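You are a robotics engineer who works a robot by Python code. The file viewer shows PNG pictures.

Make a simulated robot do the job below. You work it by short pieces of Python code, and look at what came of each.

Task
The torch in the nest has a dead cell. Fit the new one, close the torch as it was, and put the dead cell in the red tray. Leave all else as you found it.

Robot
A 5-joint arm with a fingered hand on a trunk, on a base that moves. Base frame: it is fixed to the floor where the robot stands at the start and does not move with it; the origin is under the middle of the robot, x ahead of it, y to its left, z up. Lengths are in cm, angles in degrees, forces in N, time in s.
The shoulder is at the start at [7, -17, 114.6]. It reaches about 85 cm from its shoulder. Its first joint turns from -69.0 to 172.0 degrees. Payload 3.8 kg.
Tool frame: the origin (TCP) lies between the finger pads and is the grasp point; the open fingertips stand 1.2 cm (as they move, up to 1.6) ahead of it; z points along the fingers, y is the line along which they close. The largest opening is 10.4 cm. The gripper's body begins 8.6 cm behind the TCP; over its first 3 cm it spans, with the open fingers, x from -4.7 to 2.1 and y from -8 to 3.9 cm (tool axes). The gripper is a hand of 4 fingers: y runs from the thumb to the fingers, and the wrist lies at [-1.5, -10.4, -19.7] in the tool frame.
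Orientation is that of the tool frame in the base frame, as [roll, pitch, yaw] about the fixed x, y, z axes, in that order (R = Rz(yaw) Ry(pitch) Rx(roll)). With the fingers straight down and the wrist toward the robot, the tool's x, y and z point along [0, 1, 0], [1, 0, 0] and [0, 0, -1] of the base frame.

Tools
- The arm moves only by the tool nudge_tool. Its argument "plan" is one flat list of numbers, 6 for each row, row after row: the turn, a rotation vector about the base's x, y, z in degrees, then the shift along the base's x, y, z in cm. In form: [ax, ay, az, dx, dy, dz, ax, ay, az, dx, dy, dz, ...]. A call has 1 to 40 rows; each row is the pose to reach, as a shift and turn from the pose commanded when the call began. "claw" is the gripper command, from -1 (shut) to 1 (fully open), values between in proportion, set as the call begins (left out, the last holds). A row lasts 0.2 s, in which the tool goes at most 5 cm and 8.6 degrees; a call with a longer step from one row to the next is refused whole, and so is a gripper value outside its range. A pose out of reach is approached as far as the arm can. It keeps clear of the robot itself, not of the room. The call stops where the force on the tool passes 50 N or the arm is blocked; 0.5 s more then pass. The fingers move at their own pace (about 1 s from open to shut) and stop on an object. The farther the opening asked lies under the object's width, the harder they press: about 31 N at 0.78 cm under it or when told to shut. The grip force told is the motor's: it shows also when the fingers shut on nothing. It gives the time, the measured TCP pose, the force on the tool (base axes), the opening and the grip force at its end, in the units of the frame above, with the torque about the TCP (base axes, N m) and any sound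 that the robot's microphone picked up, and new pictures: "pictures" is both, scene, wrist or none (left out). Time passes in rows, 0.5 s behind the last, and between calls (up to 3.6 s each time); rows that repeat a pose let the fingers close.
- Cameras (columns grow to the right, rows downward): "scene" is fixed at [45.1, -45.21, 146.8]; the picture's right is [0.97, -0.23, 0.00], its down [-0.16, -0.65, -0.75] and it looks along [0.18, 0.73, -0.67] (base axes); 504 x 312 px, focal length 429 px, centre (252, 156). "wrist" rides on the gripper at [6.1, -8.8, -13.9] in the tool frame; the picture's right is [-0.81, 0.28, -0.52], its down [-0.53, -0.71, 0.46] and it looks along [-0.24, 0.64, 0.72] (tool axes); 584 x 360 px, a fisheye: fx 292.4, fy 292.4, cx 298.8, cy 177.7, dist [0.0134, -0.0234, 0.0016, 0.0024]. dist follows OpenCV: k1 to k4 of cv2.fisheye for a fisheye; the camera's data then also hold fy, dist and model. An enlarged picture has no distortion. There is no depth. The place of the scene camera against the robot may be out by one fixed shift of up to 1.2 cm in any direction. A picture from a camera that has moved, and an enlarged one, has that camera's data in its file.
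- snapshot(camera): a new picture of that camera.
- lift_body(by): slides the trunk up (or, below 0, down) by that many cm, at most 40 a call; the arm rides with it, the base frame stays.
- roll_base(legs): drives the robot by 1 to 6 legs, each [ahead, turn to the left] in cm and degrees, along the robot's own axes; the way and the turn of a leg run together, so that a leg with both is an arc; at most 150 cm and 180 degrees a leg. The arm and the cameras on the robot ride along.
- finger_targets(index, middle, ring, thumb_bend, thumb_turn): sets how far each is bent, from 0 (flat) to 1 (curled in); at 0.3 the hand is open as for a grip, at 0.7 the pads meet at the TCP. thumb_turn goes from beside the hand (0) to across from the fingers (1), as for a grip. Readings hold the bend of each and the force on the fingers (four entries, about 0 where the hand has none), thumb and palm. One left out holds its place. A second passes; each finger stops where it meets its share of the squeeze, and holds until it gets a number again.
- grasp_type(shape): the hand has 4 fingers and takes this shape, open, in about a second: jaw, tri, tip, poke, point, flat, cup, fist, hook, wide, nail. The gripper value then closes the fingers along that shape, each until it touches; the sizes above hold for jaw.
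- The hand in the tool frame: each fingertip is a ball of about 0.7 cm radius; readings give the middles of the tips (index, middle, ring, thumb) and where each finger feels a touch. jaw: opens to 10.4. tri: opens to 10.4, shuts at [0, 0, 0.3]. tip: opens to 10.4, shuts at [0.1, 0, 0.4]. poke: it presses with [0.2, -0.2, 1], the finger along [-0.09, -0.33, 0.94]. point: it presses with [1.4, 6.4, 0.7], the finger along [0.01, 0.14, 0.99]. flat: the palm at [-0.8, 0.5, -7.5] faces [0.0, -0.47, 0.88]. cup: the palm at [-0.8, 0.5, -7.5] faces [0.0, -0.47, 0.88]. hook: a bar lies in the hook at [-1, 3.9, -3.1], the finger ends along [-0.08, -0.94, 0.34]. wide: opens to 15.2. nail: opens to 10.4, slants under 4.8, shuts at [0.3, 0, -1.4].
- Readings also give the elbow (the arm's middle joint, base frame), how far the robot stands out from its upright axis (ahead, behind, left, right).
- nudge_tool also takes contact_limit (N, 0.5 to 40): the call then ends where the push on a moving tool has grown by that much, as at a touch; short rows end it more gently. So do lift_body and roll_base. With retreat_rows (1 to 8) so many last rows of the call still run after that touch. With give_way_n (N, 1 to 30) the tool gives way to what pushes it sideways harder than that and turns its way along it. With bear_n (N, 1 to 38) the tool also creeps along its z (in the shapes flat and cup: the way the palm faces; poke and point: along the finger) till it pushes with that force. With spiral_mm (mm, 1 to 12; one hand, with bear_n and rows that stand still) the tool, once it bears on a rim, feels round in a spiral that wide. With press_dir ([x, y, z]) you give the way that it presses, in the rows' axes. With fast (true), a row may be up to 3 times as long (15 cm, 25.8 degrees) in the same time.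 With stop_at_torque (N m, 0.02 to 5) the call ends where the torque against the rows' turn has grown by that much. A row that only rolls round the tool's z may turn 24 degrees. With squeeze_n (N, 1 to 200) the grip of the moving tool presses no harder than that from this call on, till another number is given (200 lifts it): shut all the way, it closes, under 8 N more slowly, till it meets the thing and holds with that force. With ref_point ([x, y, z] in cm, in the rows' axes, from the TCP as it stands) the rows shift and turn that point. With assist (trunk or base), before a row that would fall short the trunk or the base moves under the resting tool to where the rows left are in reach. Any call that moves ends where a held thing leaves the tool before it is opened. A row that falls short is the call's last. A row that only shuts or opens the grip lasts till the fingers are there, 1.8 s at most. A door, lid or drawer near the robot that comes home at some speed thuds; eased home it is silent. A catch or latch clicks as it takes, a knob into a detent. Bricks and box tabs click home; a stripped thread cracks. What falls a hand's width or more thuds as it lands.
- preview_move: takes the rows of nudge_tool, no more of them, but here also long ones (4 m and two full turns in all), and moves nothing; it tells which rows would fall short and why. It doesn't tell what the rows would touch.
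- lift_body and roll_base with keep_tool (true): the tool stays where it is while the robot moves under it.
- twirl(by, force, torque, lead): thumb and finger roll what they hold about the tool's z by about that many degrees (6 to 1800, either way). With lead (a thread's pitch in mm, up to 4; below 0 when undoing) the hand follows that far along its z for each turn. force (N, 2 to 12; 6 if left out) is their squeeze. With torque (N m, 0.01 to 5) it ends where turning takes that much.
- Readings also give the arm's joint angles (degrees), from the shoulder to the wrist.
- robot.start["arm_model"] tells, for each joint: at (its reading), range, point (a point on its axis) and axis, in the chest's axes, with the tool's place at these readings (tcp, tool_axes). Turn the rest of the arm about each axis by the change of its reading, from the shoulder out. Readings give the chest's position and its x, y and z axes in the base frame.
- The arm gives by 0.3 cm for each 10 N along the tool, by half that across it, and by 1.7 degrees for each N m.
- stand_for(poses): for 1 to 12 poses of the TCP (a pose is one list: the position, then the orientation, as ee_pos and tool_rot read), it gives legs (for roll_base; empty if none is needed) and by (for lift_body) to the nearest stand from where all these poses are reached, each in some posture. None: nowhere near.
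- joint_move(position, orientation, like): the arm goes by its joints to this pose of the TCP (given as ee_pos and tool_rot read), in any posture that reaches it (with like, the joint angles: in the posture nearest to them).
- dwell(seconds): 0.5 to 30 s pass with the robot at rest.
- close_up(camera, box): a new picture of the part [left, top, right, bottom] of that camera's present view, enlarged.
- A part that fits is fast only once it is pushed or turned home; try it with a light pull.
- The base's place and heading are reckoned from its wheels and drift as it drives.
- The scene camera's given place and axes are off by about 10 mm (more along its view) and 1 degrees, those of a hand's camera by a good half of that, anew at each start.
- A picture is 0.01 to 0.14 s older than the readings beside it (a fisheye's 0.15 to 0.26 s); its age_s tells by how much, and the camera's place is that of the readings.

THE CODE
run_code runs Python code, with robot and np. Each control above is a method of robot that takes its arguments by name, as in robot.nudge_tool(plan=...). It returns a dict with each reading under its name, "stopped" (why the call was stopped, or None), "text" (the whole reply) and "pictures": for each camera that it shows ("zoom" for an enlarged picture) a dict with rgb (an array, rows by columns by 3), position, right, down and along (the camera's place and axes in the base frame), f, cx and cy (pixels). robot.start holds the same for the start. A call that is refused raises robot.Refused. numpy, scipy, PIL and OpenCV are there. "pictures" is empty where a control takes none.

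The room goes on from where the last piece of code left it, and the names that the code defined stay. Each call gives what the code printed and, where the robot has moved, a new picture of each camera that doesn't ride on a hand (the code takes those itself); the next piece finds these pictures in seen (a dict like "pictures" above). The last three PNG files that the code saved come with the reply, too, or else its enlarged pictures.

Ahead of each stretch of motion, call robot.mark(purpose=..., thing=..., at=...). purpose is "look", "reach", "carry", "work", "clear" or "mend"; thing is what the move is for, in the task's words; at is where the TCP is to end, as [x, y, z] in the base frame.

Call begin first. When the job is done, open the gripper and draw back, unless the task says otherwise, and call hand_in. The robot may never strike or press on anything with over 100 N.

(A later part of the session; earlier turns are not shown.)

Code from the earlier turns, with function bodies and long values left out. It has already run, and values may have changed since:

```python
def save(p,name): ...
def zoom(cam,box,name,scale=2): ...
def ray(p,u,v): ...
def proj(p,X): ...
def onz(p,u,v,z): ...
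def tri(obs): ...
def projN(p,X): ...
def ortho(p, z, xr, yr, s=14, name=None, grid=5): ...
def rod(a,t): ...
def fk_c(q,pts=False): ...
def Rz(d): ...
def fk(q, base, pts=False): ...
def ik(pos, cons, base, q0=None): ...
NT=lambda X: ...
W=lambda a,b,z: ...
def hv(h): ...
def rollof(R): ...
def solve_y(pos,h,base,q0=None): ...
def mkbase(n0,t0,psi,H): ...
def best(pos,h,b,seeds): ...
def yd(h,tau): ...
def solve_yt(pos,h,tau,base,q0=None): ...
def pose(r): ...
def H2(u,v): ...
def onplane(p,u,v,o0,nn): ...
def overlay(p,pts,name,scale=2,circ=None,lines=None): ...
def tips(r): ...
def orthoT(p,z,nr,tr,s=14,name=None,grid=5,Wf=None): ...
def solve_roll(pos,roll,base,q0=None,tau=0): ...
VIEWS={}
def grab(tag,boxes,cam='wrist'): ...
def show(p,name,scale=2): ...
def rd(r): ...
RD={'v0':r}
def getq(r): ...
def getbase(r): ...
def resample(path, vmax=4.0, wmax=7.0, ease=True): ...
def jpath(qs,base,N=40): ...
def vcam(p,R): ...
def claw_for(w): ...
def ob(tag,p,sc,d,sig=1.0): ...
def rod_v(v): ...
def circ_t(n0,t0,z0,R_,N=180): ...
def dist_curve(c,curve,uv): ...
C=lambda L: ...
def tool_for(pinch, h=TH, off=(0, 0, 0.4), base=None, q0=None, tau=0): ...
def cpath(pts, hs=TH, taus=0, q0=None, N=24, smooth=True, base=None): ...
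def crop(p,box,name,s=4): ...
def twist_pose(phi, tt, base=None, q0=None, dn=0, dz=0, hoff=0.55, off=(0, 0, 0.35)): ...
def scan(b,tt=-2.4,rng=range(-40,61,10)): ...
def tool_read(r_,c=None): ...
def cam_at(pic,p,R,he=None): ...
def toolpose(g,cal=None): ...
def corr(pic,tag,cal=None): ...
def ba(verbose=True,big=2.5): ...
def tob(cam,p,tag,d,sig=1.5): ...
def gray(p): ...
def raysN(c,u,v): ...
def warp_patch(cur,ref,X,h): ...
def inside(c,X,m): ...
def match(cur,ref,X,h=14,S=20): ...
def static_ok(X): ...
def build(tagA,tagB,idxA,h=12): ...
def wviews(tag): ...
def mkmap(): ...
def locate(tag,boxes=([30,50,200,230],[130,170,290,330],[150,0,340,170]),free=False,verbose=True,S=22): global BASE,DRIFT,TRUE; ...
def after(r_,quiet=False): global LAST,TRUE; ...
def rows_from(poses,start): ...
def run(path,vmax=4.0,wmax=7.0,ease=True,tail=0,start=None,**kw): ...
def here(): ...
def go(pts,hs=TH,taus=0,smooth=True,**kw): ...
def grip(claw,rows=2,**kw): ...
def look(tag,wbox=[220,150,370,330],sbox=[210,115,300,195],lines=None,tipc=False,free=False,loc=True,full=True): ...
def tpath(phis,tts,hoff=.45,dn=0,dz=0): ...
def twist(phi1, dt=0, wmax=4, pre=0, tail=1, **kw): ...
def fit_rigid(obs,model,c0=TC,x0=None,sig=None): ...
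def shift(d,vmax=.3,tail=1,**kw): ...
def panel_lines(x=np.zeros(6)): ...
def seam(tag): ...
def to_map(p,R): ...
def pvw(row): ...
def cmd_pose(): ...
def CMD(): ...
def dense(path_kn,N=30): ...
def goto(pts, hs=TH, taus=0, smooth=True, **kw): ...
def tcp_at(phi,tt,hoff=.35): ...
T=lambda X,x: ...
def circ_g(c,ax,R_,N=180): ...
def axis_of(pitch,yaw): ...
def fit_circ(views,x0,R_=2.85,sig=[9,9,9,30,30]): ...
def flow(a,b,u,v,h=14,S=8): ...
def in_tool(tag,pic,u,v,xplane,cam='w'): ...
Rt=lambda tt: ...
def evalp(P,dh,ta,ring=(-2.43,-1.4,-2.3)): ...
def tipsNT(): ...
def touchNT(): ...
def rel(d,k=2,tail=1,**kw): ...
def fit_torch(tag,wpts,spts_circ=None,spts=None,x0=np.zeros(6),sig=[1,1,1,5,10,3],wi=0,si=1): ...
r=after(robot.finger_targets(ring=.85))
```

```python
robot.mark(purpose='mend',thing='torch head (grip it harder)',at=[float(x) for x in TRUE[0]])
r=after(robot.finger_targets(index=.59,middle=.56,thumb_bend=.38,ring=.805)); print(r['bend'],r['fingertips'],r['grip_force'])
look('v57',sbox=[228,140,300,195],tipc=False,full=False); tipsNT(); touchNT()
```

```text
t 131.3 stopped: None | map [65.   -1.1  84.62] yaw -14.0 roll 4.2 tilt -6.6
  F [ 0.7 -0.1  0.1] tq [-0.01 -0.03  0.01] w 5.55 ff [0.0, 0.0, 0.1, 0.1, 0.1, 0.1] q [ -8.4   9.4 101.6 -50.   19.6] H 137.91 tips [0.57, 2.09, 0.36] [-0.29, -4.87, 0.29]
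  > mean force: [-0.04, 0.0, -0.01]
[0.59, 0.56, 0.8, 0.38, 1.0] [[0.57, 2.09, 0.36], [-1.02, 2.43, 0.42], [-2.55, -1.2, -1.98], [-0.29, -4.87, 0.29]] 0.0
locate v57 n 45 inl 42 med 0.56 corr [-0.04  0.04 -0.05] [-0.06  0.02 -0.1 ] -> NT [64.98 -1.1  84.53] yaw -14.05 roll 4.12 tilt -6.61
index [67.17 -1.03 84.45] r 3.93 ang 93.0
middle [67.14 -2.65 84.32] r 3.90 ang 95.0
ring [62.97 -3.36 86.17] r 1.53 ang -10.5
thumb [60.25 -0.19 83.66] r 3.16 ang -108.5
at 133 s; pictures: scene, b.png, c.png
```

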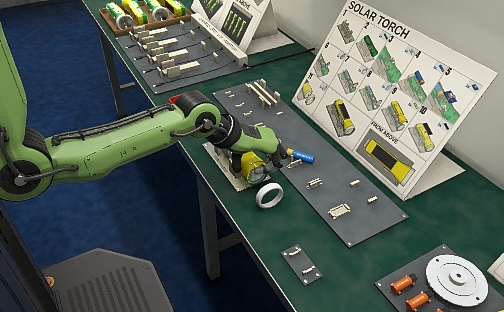

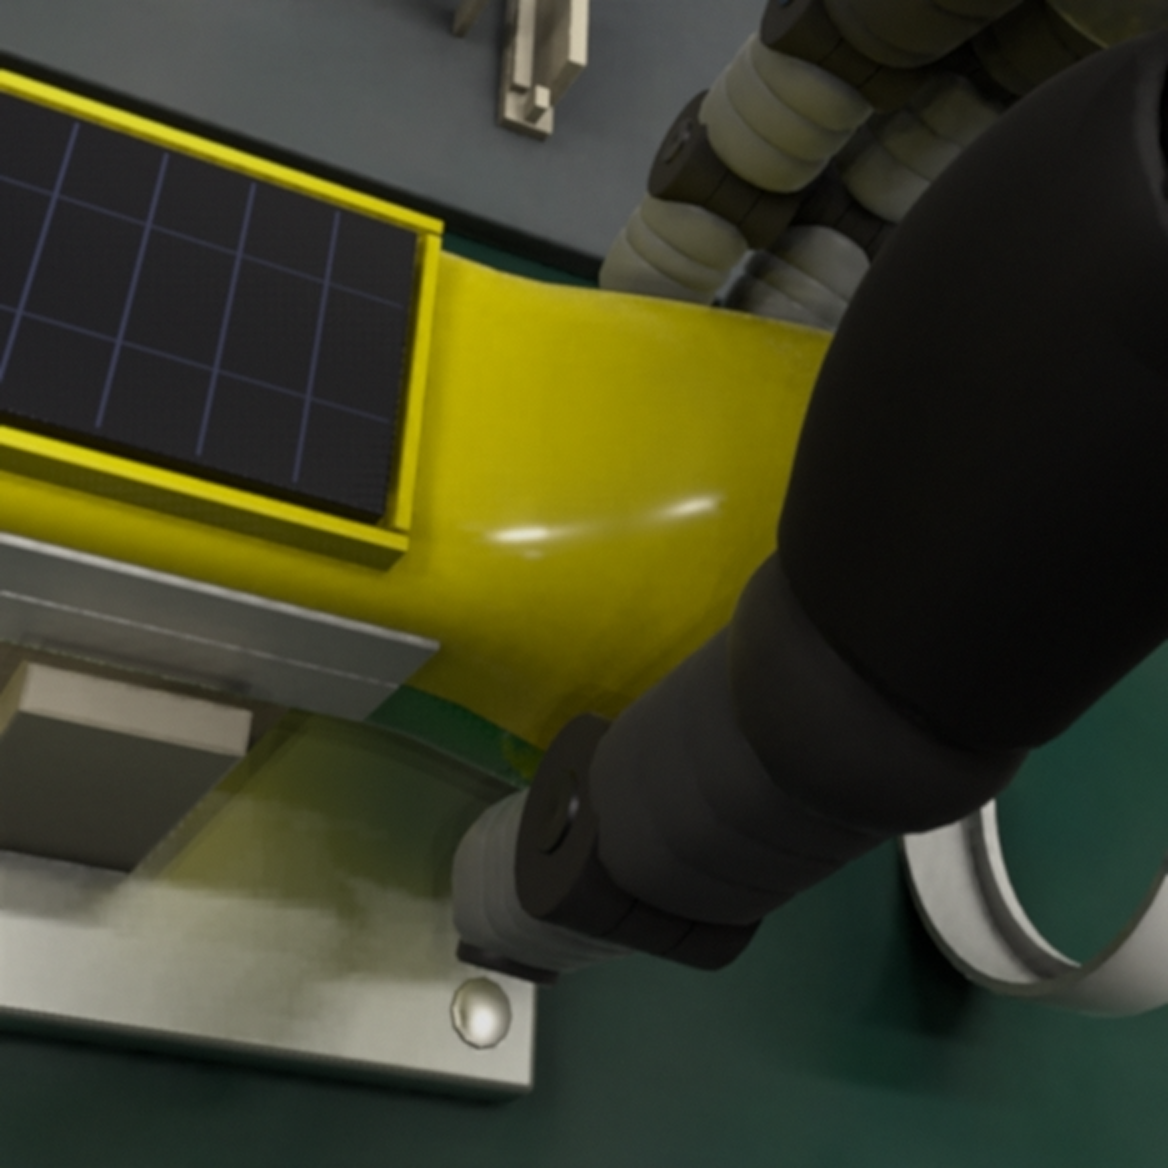

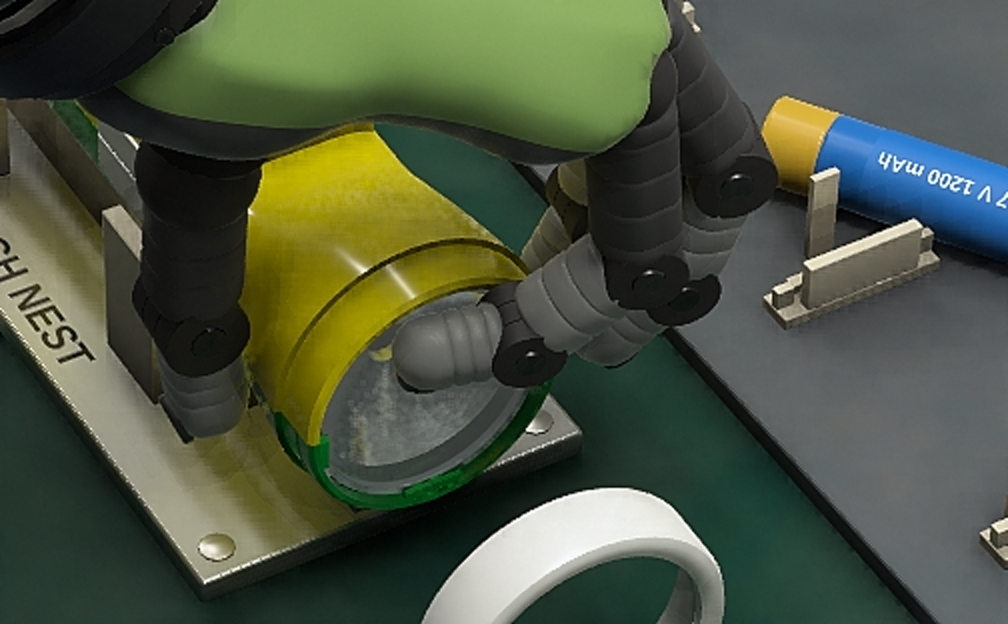

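```python
robot.mark(purpose='work',thing='torch top shell (pry it loose)',at=[float(x) for x in TRUE[0]])
r=after(robot.finger_targets(index=.7,middle=.7,thumb_bend=.47)); print(r['bend'],r['fingertips'],r['grip_force'])
look('v58',sbox=[228,140,300,195],tipc=False,full=False); tipsNT(); touchNT()
```

```text
t 134.1 stopped: None | map [64.78 -1.   84.63] yaw -13.6 roll 4.2 tilt -6.7
  F [ 1.4  -5.29  1.1 ] tq [0.1  0.02 0.18] w 4.55 ff [5.1, 4.9, 6.0, 0.0, 8.1, 0.0] q [ -8.6   9.2 101.9 -50.1  19. ] H 137.8 tips [0.68, 1.49, 0.59] [-0.07, -4.47, 0.22]
  > mean force: [-1.82, -1.69, 1.13]
  > touch: [[0.53, 1.09, 0.4], [-1.31, 1.47, 0.77], [-2.05, -1.54, -1.55], [-0.1, -3.87, 0.36]]
[0.61, 0.57, 0.8, 0.47, 1.0] [[0.68, 1.49, 0.59], [-1.17, 1.83, 0.93], [-2.52, -1.11, -2.01], [-0.07, -4.47, 0.22]] 11.7
locate v58 n 46 inl 45 med 0.24 corr [-0.05  0.01 -0.05] [-0.17  0.18 -0.03] -> NT [64.73 -0.99 84.6 ] yaw -13.61 roll 3.98 tilt -6.57
index [66.4  -0.65 84.24] r 3.18 ang 97.7
middle [66.35 -2.51 83.81] r 3.22 ang 105.3
ring [62.83 -3.26 86.29] r 1.69 ang -14.4
thumb [60.43 -0.   83.87] r 2.93 ang -105.7
touch index [65.96 -0.71 84.37] r 2.72 ang 96.2
touch middle [65.95 -2.57 83.92] r 2.80 ang 105.4
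touch ring [62.58 -2.68 85.82] r 1.34 ang -29.9
touch thumb [61.02 -0.16 83.8 ] r 2.39 ang -111.2
at 134 s; pictures: scene, b.png, c.png
```

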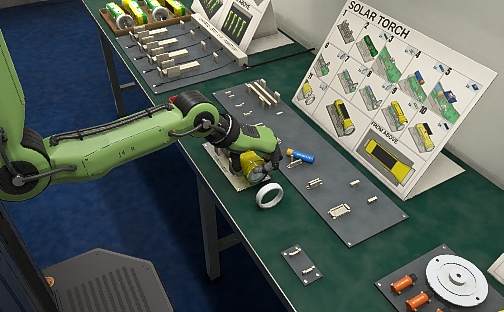

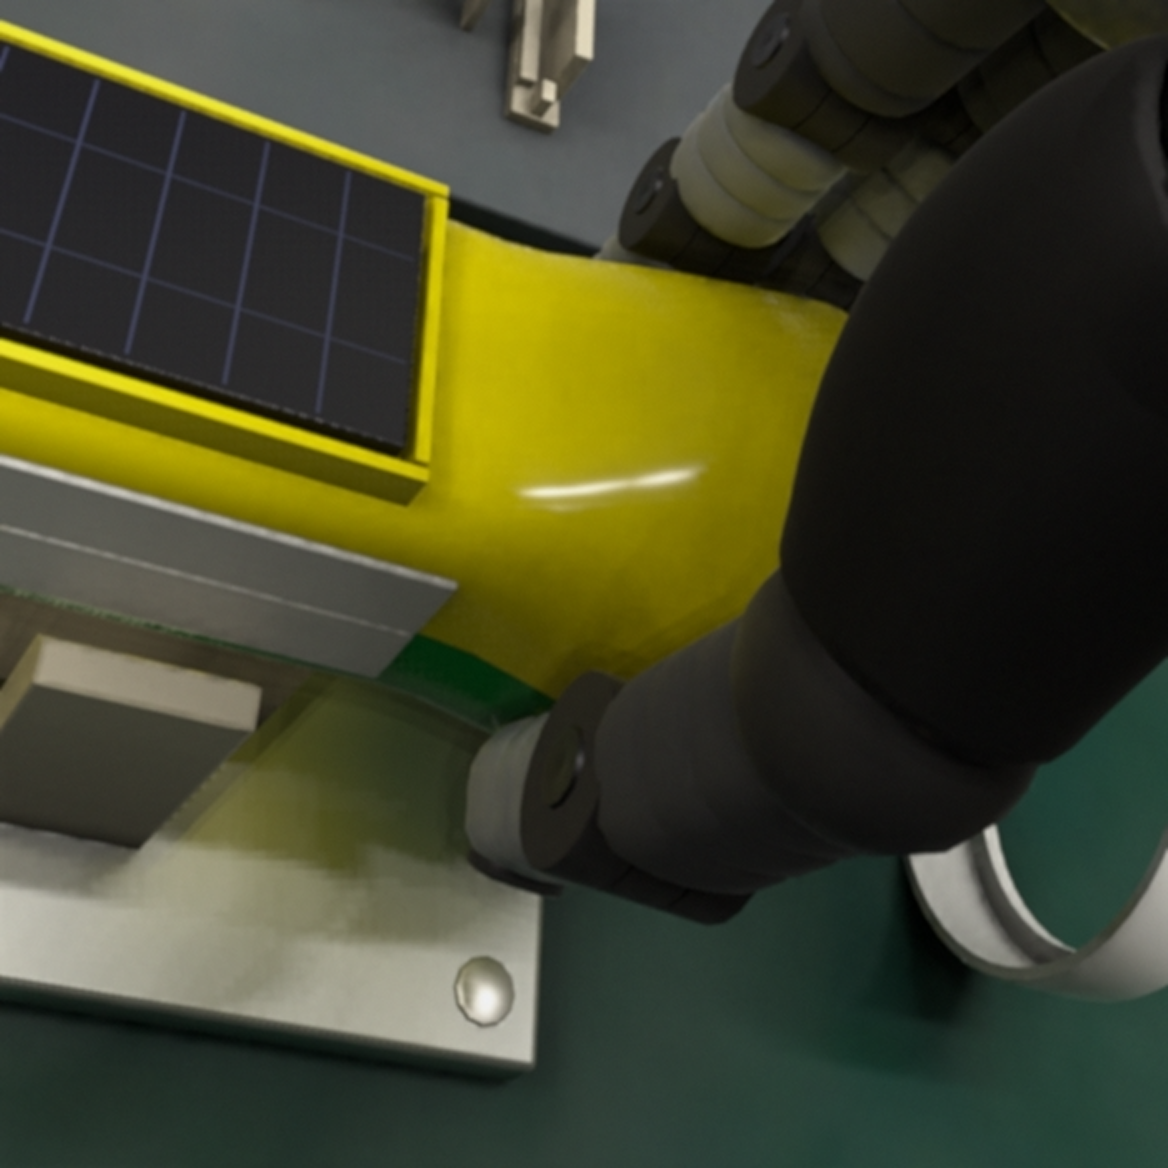

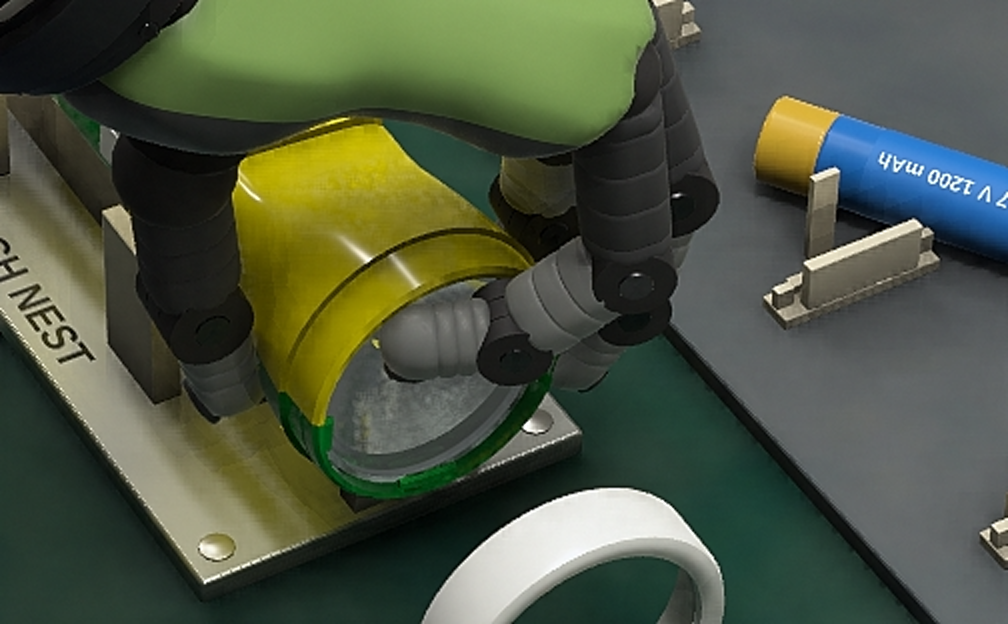

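```python
r=rel(W(0.05,-.15,-.1),k=1,tail=1)
r=after(robot.finger_targets(ring=.86)); print(r['bend'],r['fingertips'],r['grip_force'])
look('v59',sbox=[228,140,300,195],tipc=False,full=False); tipsNT(); touchNT()
```

```text
t 134.7 stopped: None | map [64.9  -1.   84.57] yaw -13.9 roll 4.1 tilt -6.7
  F [-2.24  1.27  4.7 ] tq [0.01 0.03 0.16] w 4.39 ff [6.8, 7.0, 1.7, 0.1, 18.2, 0.0] q [ -8.4   9.3 101.5 -50.   19.4] H 137.86 tips [0.68, 1.4, 0.57] [-0.14, -4.4, 0.35]
  > touch: [[0.47, 1.1, 0.4], [-1.31, 1.4, 0.63], [-2.04, -1.64, -1.61], [-0.11, -3.98, 0.17]]
t 135.6 stopped: None | map [64.71 -0.99 84.52] yaw -13.5 roll 4.1 tilt -6.7
  F [-2.95 -8.83  5.6 ] tq [0.18 0.02 0.52] w 4.37 ff [7.3, 7.2, 15.4, 0.1, 22.1, 0.0] q [ -8.5   9.  101.6 -49.9  18.8] H 137.76 tips [0.67, 1.37, 0.62] [-0.08, -4.28, 0.27]
  > mean force: [-0.95, -4.37, 4.01]
  > touch: [[0.54, 1.11, 0.29], [-1.3, 1.4, 0.67], [-2.01, -1.75, -1.8], [-0.11, -3.85, 0.26]]
[0.61, 0.58, 0.81, 0.49, 1.0] [[0.67, 1.37, 0.62], [-1.15, 1.77, 0.89], [-2.39, -1.34, -2.09], [-0.08, -4.28, 0.27]] 25.7
locate v59 n 46 inl 45 med 0.26 corr [ 0.11  0.03 -0.  ] [-0.03  0.03 -0.04] -> NT [64.85 -0.94 84.52] yaw -13.47 roll 4.05 tilt -6.67
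index [66.4  -0.58 84.11] r 3.20 ang 99.9
middle [66.41 -2.43 83.76] r 3.29 ang 105.9
ring [62.75 -3.04 86.26] r 1.68 ang -17.5
thumb [60.73 -0.02 83.75] r 2.68 ang -109.9
touch index [66.08 -0.66 84.4 ] r 2.84 ang 95.3
touch middle [65.99 -2.5  83.92] r 2.84 ang 105.0
touch ring [62.47 -2.57 85.96] r 1.51 ang -31.0
touch thumb [61.14 -0.15 83.8 ] r 2.28 ang -112.0
at 136 s; pictures: scene, b.png, c.png
```

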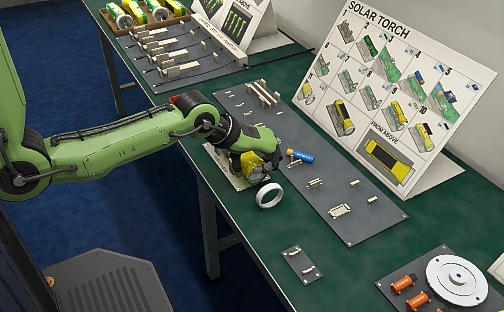

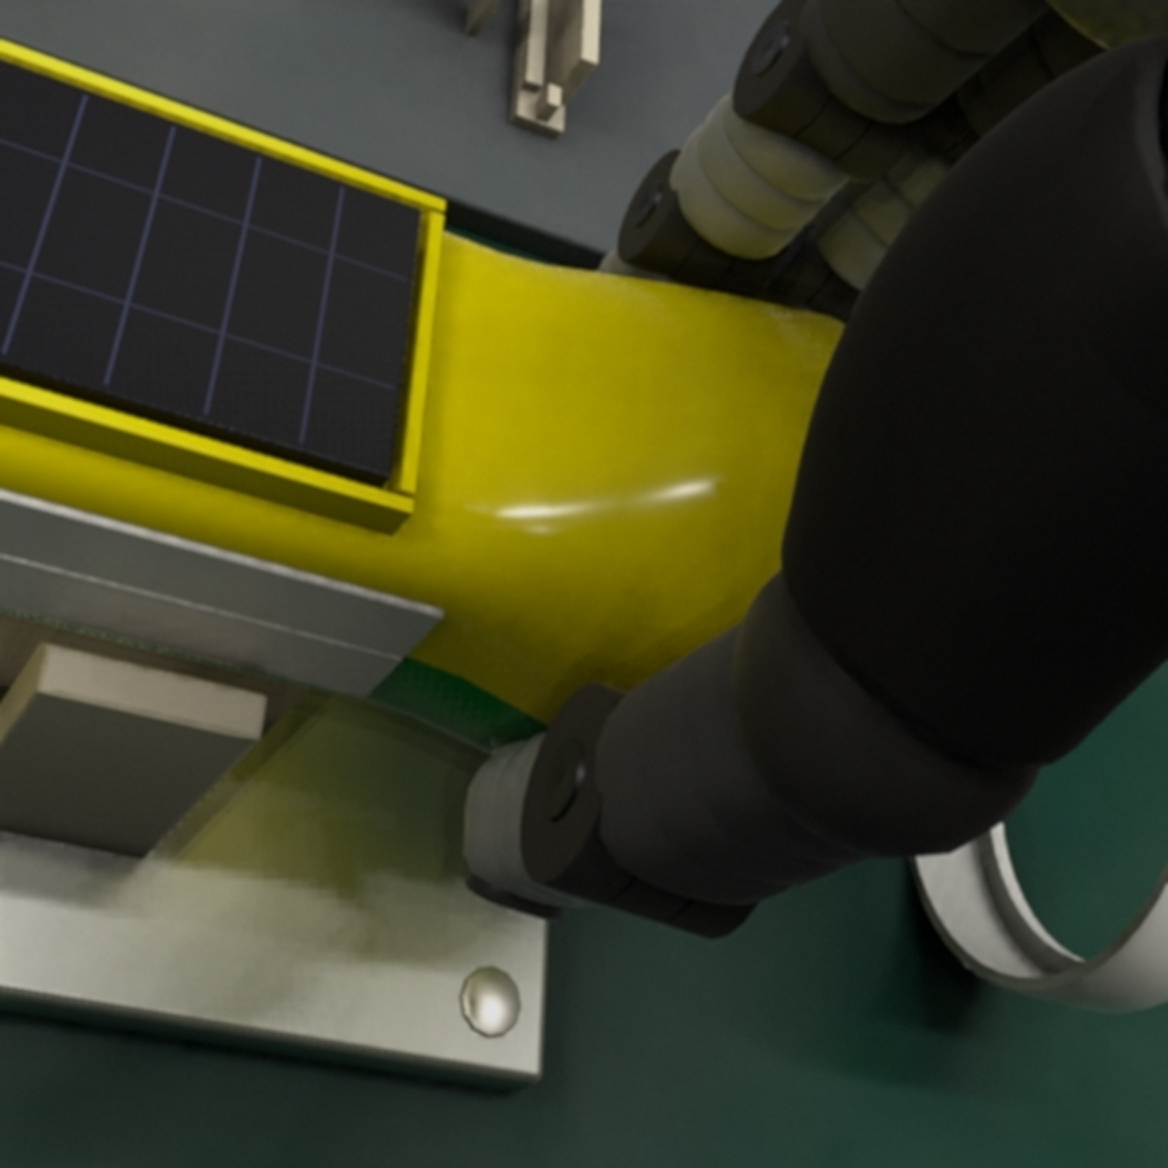

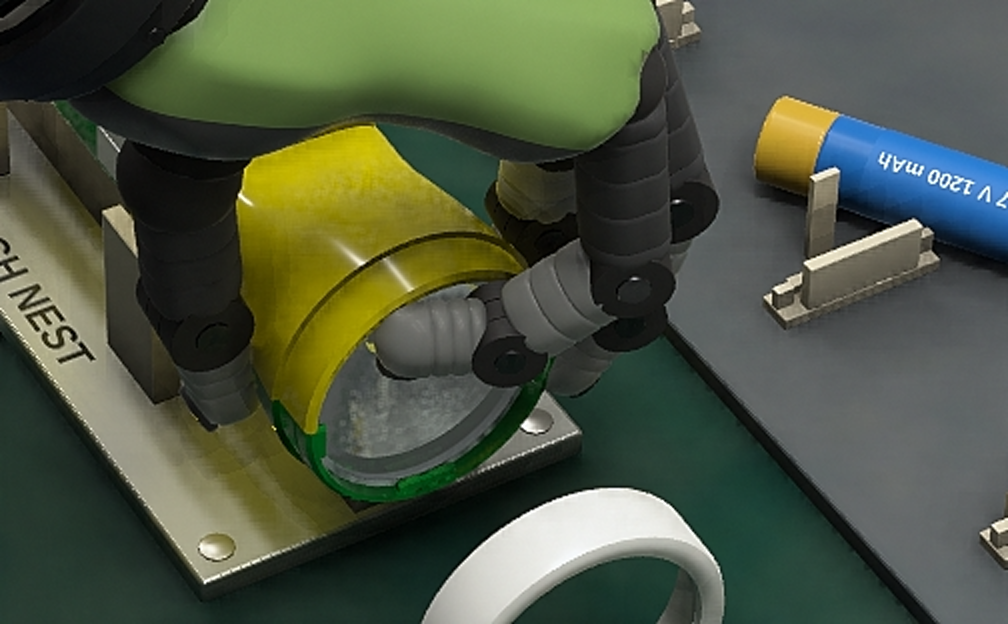

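```python
r=rel(W(0.0,-.45,0.05),k=3,tail=1); print(r['bend'],r['fingertips'],r['grip_force'])
look('v60',sbox=[228,140,300,195],tipc=False,full=False); tipsNT(); touchNT()
```

```text
t 136.7 stopped: None | map [64.72 -0.95 84.6 ] yaw -13.6 roll 4.1 tilt -6.7
  F [-2.42 -0.45  3.6 ] tq [0.1  0.05 0.34] w 4.34 ff [7.5, 7.4, 9.8, 0.1, 22.5, 0.0] q [ -8.6   9.3 101.6 -49.8  19.2] H 137.92 tips [0.72, 1.5, 0.61] [-0.08, -4.28, 0.27]
  > touch: [[0.48, 1.19, 0.31], [-1.19, 1.41, 0.71], [-1.88, -1.82, -1.82], [-0.06, -3.84, 0.24]]
[0.61, 0.58, 0.81, 0.49, 1.0] [[0.72, 1.5, 0.61], [-1.15, 1.77, 0.89], [-2.39, -1.34, -2.09], [-0.08, -4.28, 0.27]] 23.3
locate v60 n 46 inl 45 med 0.25 corr [ 0.08  0.04 -0.03] [-0.06  0.01  0.09] -> NT [64.84 -0.96 84.51] yaw -13.51 roll 4.00 tilt -6.71
index [66.53 -0.58 84.13] r 3.33 ang 99.1
middle [66.41 -2.45 83.76] r 3.29 ang 105.9
ring [62.74 -3.06 86.26] r 1.68 ang -17.6
thumb [60.73 -0.03 83.74] r 2.68 ang -110.1
touch index [66.14 -0.75 84.38] r 2.91 ang 95.6
touch middle [66.03 -2.41 83.89] r 2.88 ang 105.5
touch ring [62.43 -2.44 85.97] r 1.55 ang -32.1
touch thumb [61.15 -0.12 83.82] r 2.26 ang -111.8
at 137 s; pictures: scene, b.png, c.png
```

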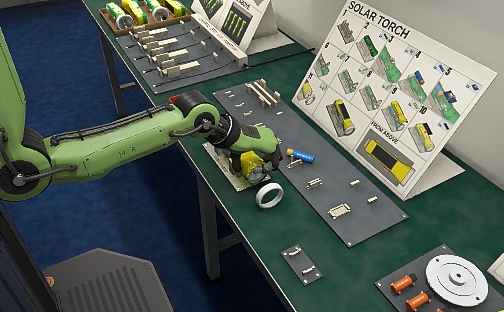

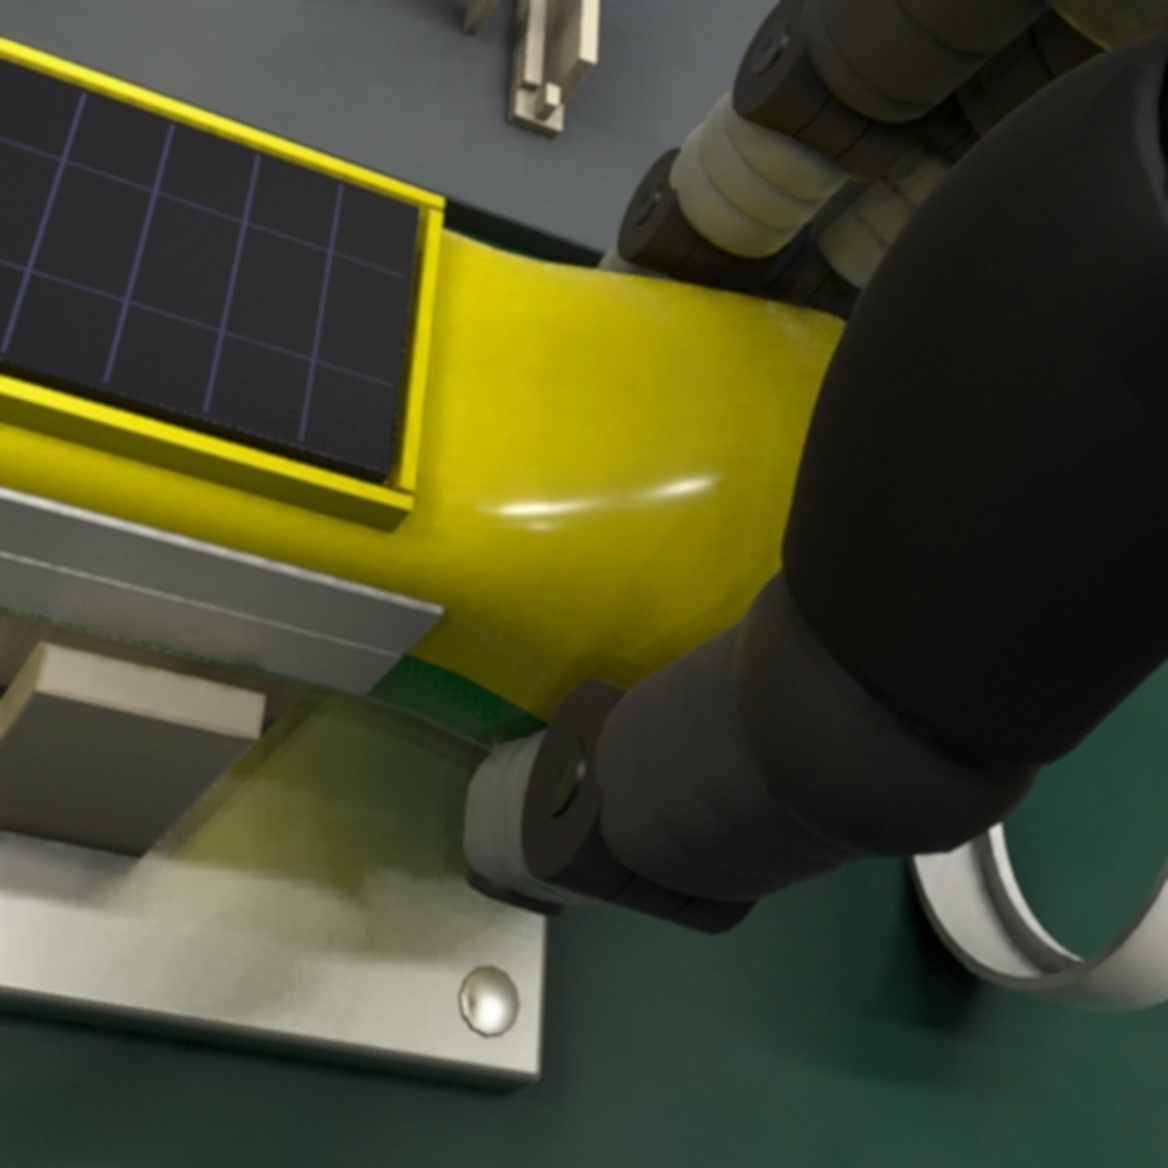

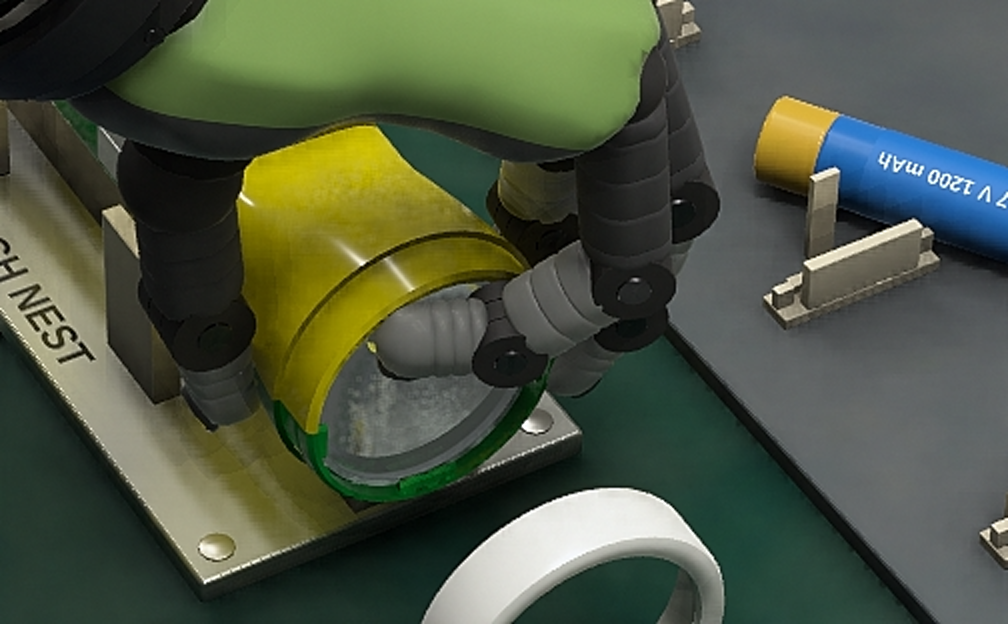

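```python
data=[('v45','ring',(486,242),(607,218)),('v46','ring',(498,215),(643,148)),('v47','ring',(512,405),(641,335)),('v53','ring',(531,360),(648,281)),('v40','ring',(498,193),(585,180)),('v42','ring',(447,135),(520,150)),
('v46','middle',(793,133),(822,10)),('v47','middle',(818,289),(806,186)),('v53','middle',(823,238),(805,134)),('v57','middle',(683,299),(736,186))]
for tag,fn,dip,pip in data:
    i={'ring':2,'middle':1}[fn]; tip=np.array(RD[tag]['fingertips'][i]); xp=tip[0]-.8
    D=in_tool(tag,VIEWS[tag][1],*dip,xp,cam='s'); P=in_tool(tag,VIEWS[tag][1],*pip,xp,cam='s')
    d3=tip[1:]-D[1:]; d2=D[1:]-P[1:]
    print(tag,fn,RD[tag]['bend'][i],'tip',tip[1:],'DIP',D[1:],'PIP',P[1:],'L3 %.2f a %.0f L2 %.2f a %.0f'%(np.linalg.norm(d3),np.degrees(np.arctan2(-d3[0],d3[1])),np.linalg.norm(d2),np.degrees(np.arctan2(-d2[0],d2[1]))))
```

```text
v45 ring 0.87 tip [-1.33 -3.79] DIP [-0.2  -2.93] PIP [ 2.73 -3.07] L3 1.42 a 127 L2 2.93 a 87
v46 ring 0.82 tip [-1.36 -2.41] DIP [ 0.07 -1.83] PIP [ 2.64 -2.83] L3 1.54 a 112 L2 2.76 a 69
v47 ring 0.82 tip [-1.36 -2.41] DIP [ 0.19 -1.88] PIP [ 2.66 -2.81] L3 1.64 a 109 L2 2.64 a 69
v53 ring 0.8 tip [-1.12 -1.88] DIP [ 0.52 -1.76] PIP [ 2.79 -3.01] L3 1.64 a 94 L2 2.59 a 61
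v40 ring 0.95 tip [-0.72 -5.55] DIP [-0.59 -3.91] PIP [ 2.52 -3.2 ] L3 1.65 a 175 L2 3.19 a 103
v42 ring 1.0 tip [-0.41 -6.66] DIP [-0.85 -5.01] PIP [ 1.75 -3.31] L3 1.71 a -165 L2 3.11 a 123
v46 middle 0.37 tip [5.04 0.18] DIP [ 5.88 -1.23] PIP [ 6.24 -4.05] L3 1.64 a 31 L2 2.85 a 7
v47 middle 0.3 tip [5.88 0.37] DIP [ 6.43 -1.27] PIP [ 6.25 -4.09] L3 1.73 a 19 L2 2.82 a -4
v53 middle 0.3 tip [5.88 0.37] DIP [ 6.54 -1.31] PIP [ 6.25 -4.22] L3 1.80 a 21 L2 2.92 a -6
v57 middle 0.56 tip [2.43 0.42] DIP [ 3.82 -0.66] PIP [ 4.94 -3.32] L3 1.76 a 52 L2 2.88 a 23
at 137 s; pictures: none, as the robot has not moved
```

```python
r=after(robot.finger_targets(ring=.92)); print(r['bend'],r['fingertips'],r['grip_force'])
look('v61',sbox=[228,140,300,195],tipc=False,full=False); tipsNT(); touchNT()
```

```text
t 137.6 stopped: None | map [64.85 -1.14 84.38] yaw -14.1 roll 4.3 tilt -6.5
  F [-2.06  1.53  0.6 ] tq [0.28 0.08 0.15] w 4.33 ff [6.3, 6.5, 11.0, 0.0, 18.5, 0.1] q [ -8.5   9.4 101.3 -49.7  19.8] H 137.8 tips [0.55, 1.28, 0.64] [-0.21, -4.52, 0.38]
  > mean force: [-2.07, 0.12, 1.95]
  > touch: [[0.51, 0.9, 0.36], [-1.35, 1.27, 0.66], [-2.14, -1.95, -2.68], [-0.29, -3.96, 0.16]]
[0.63, 0.59, 0.83, 0.42, 1.0] [[0.55, 1.28, 0.64], [-1.15, 1.67, 0.86], [-2.52, -1.65, -2.63], [-0.21, -4.52, 0.38]] 21.8
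locate v61 n 45 inl 44 med 0.23 corr [-0.    0.08  0.01] [-0.04 -0.    0.02] -> NT [64.9  -1.06 84.37] yaw -14.04 roll 4.23 tilt -6.56
index [66.34 -0.8  83.93] r 3.18 ang 103.3
middle [66.35 -2.53 83.63] r 3.26 ang 108.4
ring [62.38 -3.22 86.61] r 2.13 ang -24.1
thumb [60.54 -0.15 83.47] r 2.96 ang -113.8
touch index [65.93 -0.76 84.16] r 2.72 ang 100.6
touch middle [65.89 -2.64 83.77] r 2.79 ang 108.7
touch ring [62.17 -2.78 86.65] r 2.26 ang -28.5
touch thumb [61.03 -0.38 83.74] r 2.40 ang -112.5
at 138 s; pictures: scene, b.png, c.png
```

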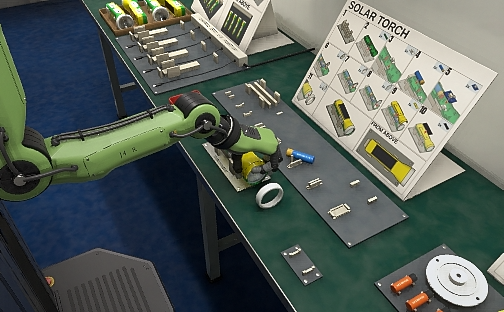

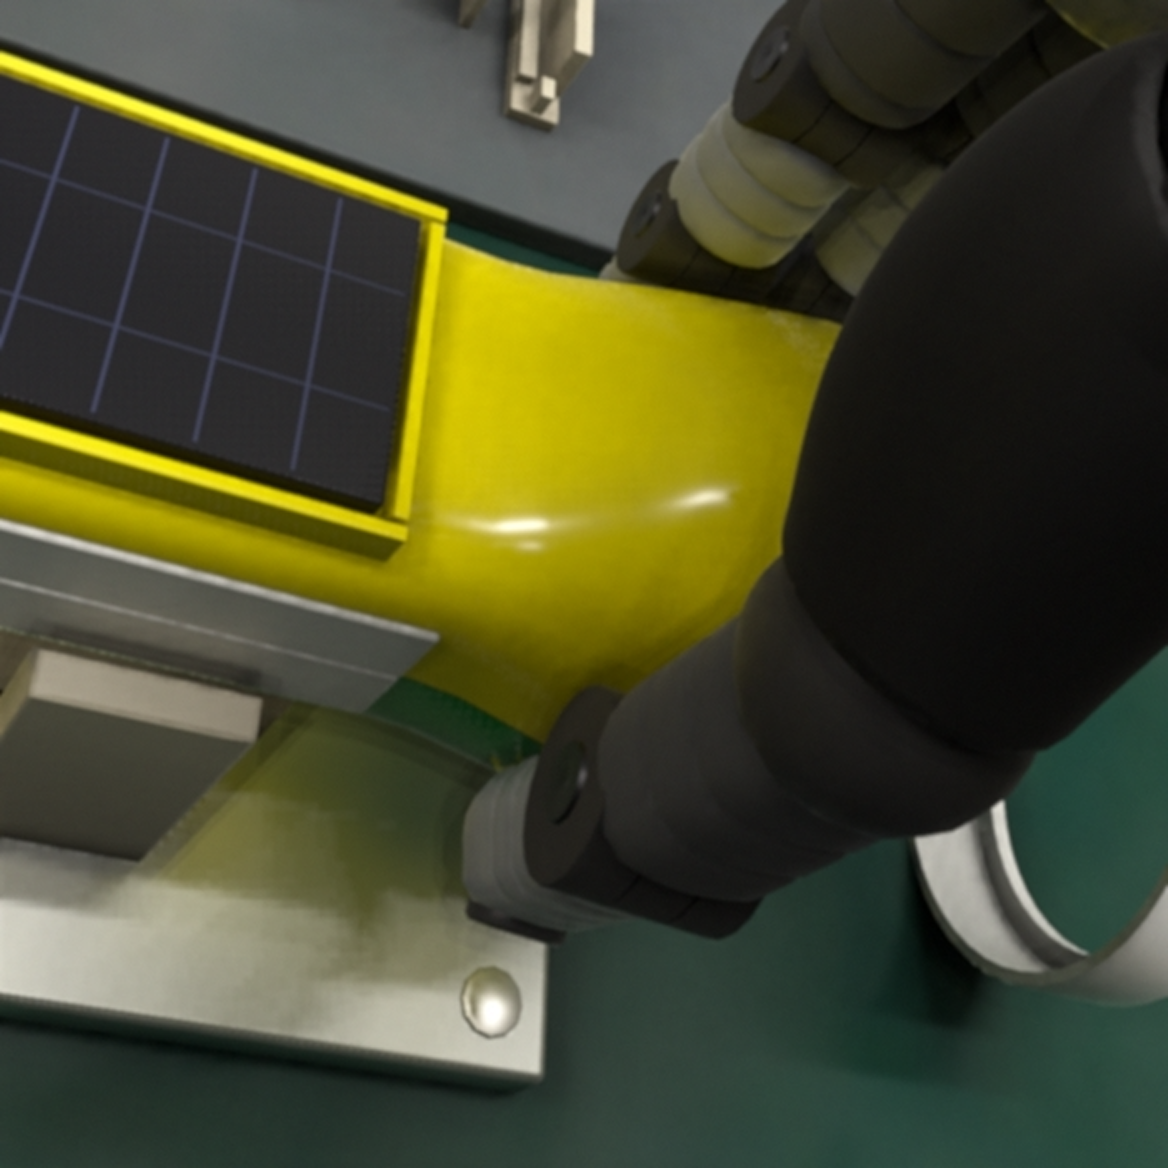

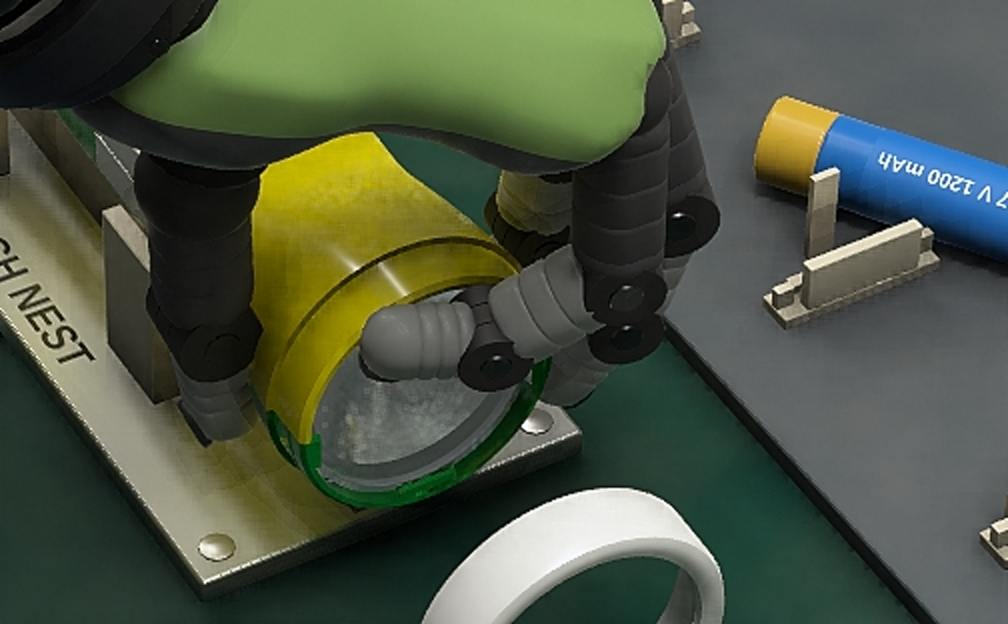

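```python
r=after(robot.dwell(seconds=1.0)); print(r['bend'],r['fingertips'],r['grip_force'])
look('v62',sbox=[228,140,300,195],tipc=False,full=False); tipsNT(); touchNT()
```

```text
t 138.6 stopped: None | map [64.77 -1.03 84.42] yaw -14.0 roll 4.2 tilt -6.3
  F [-2.56 -1.66  2.1 ] tq [0.3  0.07 0.33] w 4.32 ff [6.4, 6.8, 14.8, 0.0, 19.7, 0.0] q [ -8.3   9.3 101.3 -50.3  19.5] H 137.88 tips [0.55, 1.28, 0.64] [-0.22, -4.29, 0.34]
  > mean force: [-1.7, -1.58, 1.87]
  > touch: [[0.5, 0.99, 0.42], [-1.35, 1.29, 0.68], [-2.12, -2.01, -2.48], [-0.21, -3.97, 0.13]]
[0.62, 0.59, 0.83, 0.42, 1.0] [[0.55, 1.28, 0.64], [-1.15, 1.67, 0.86], [-2.36, -1.54, -2.54], [-0.22, -4.29, 0.34]] 23.8
locate v62 n 45 inl 44 med 0.25 corr [ 0.08 -0.    0.01] [-0.09  0.06  0.  ] -> NT [64.86 -1.02 84.43] yaw -13.96 roll 4.08 tilt -6.20
index [66.3  -0.77 83.97] r 3.13 ang 102.7
middle [66.31 -2.5  83.68] r 3.21 ang 107.8
ring [62.52 -3.05 86.61] r 2.09 ang -20.6
thumb [60.71 -0.19 83.61] r 2.74 ang -112.4
touch index [65.98 -0.75 84.16] r 2.78 ang 100.4
touch middle [65.87 -2.61 83.8 ] r 2.76 ang 108.2
touch ring [62.13 -2.7  86.52] r 2.17 ang -31.1
touch thumb [61.   -0.27 83.86] r 2.39 ang -109.6
at 139 s; pictures: scene, b.png, c.png
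```

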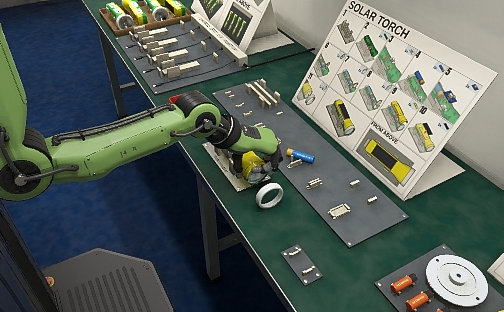

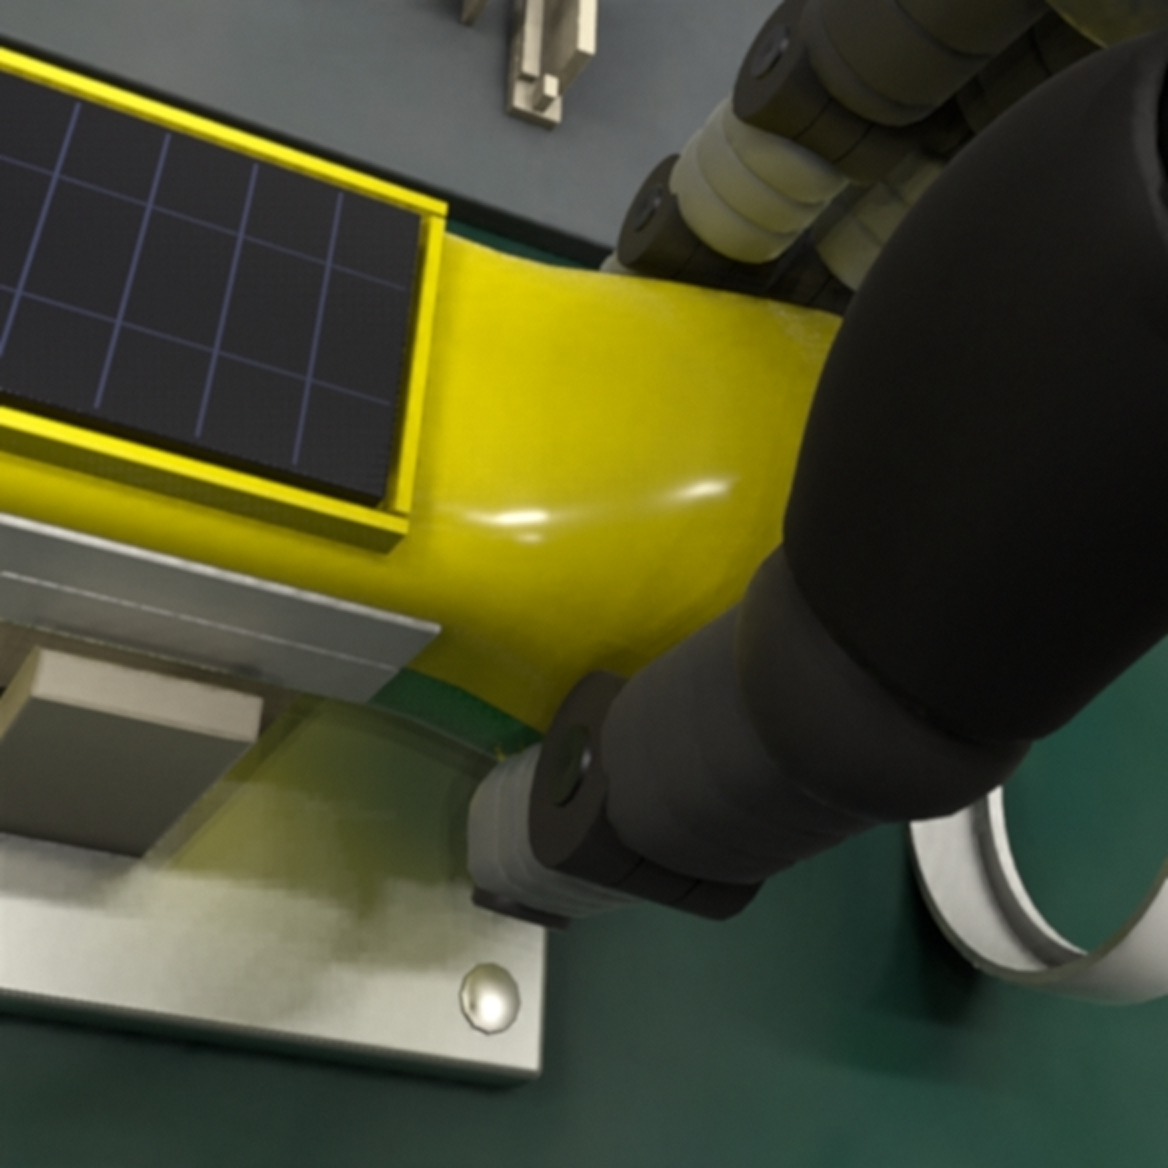

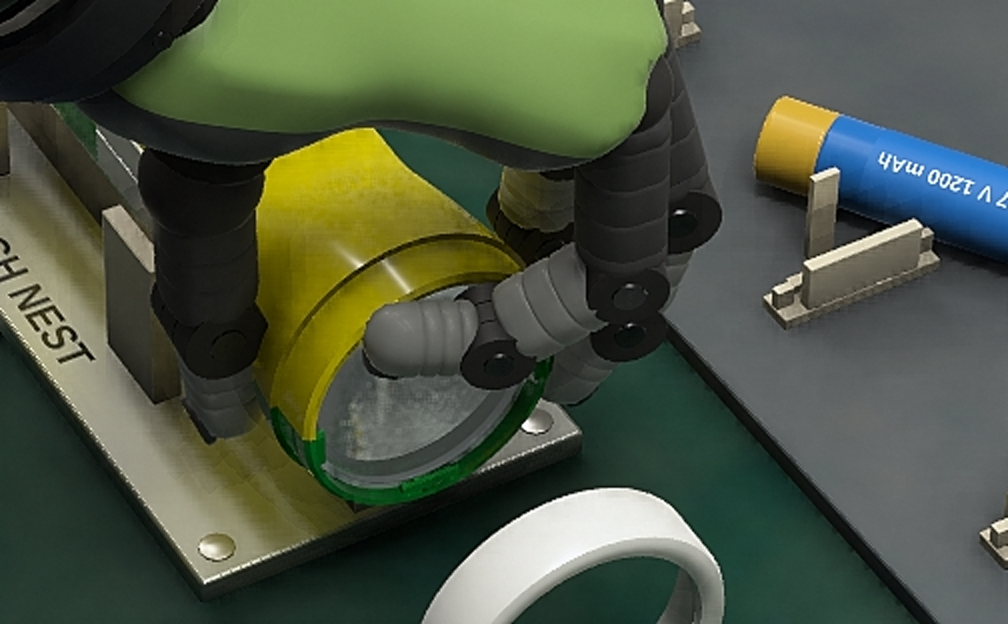

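```python
r=after(robot.finger_targets(ring=1.0)); print(r['bend'],r['fingertips'],r['grip_force'])
look('v63',sbox=[228,140,300,195],tipc=False,full=False); tipsNT(); touchNT()
```

```text
t 139.6 stopped: None | map [64.82 -1.17 84.4 ] yaw -14.1 roll 4.1 tilt -6.2
  F [-4.53  0.88  1.1 ] tq [0.13 0.01 0.12] w 4.33 ff [7.2, 8.4, 4.3, 0.0, 19.2, 0.0] q [ -8.3   9.6 101.2 -50.3  19.8] H 137.87 tips [0.73, 1.5, 0.57] [-0.24, -4.31, 0.43]
  > mean force: [-2.56, -0.53, 1.61]
  > touch: [[0.52, 1.15, 0.42], [-1.25, 1.45, 0.8], [-2.11, -1.82, -3.13], [-0.32, -3.81, 0.28]]
  > heard: pop
[0.61, 0.57, 0.86, 0.35, 1.0] [[0.73, 1.5, 0.57], [-1.12, 1.95, 0.88], [-2.34, -1.83, -3.41], [-0.24, -4.31, 0.43]] 19.7
locate v63 n 41 inl 40 med 0.24 corr [0.06 0.09 0.01] [-0.03  0.06  0.06] -> NT [64.89 -1.11 84.39] yaw -14.10 roll 4.02 tilt -6.19
index [66.57 -0.74 84.04] r 3.38 ang 100.5
middle [66.61 -2.63 83.65] r 3.51 ang 106.7
ring [62.16 -3.08 87.41] r 2.96 ang -21.7
thumb [60.73 -0.28 83.49] r 2.78 ang -115.0
touch index [66.17 -0.87 84.14] r 2.97 ang 100.2
touch middle [66.09 -2.64 83.67] r 3.01 ang 109.3
touch ring [62.25 -2.85 87.15] r 2.68 ang -21.8
touch thumb [61.17 -0.49 83.68] r 2.30 ang -115.2
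at 140 s; pictures: scene, b.png, c.png
```

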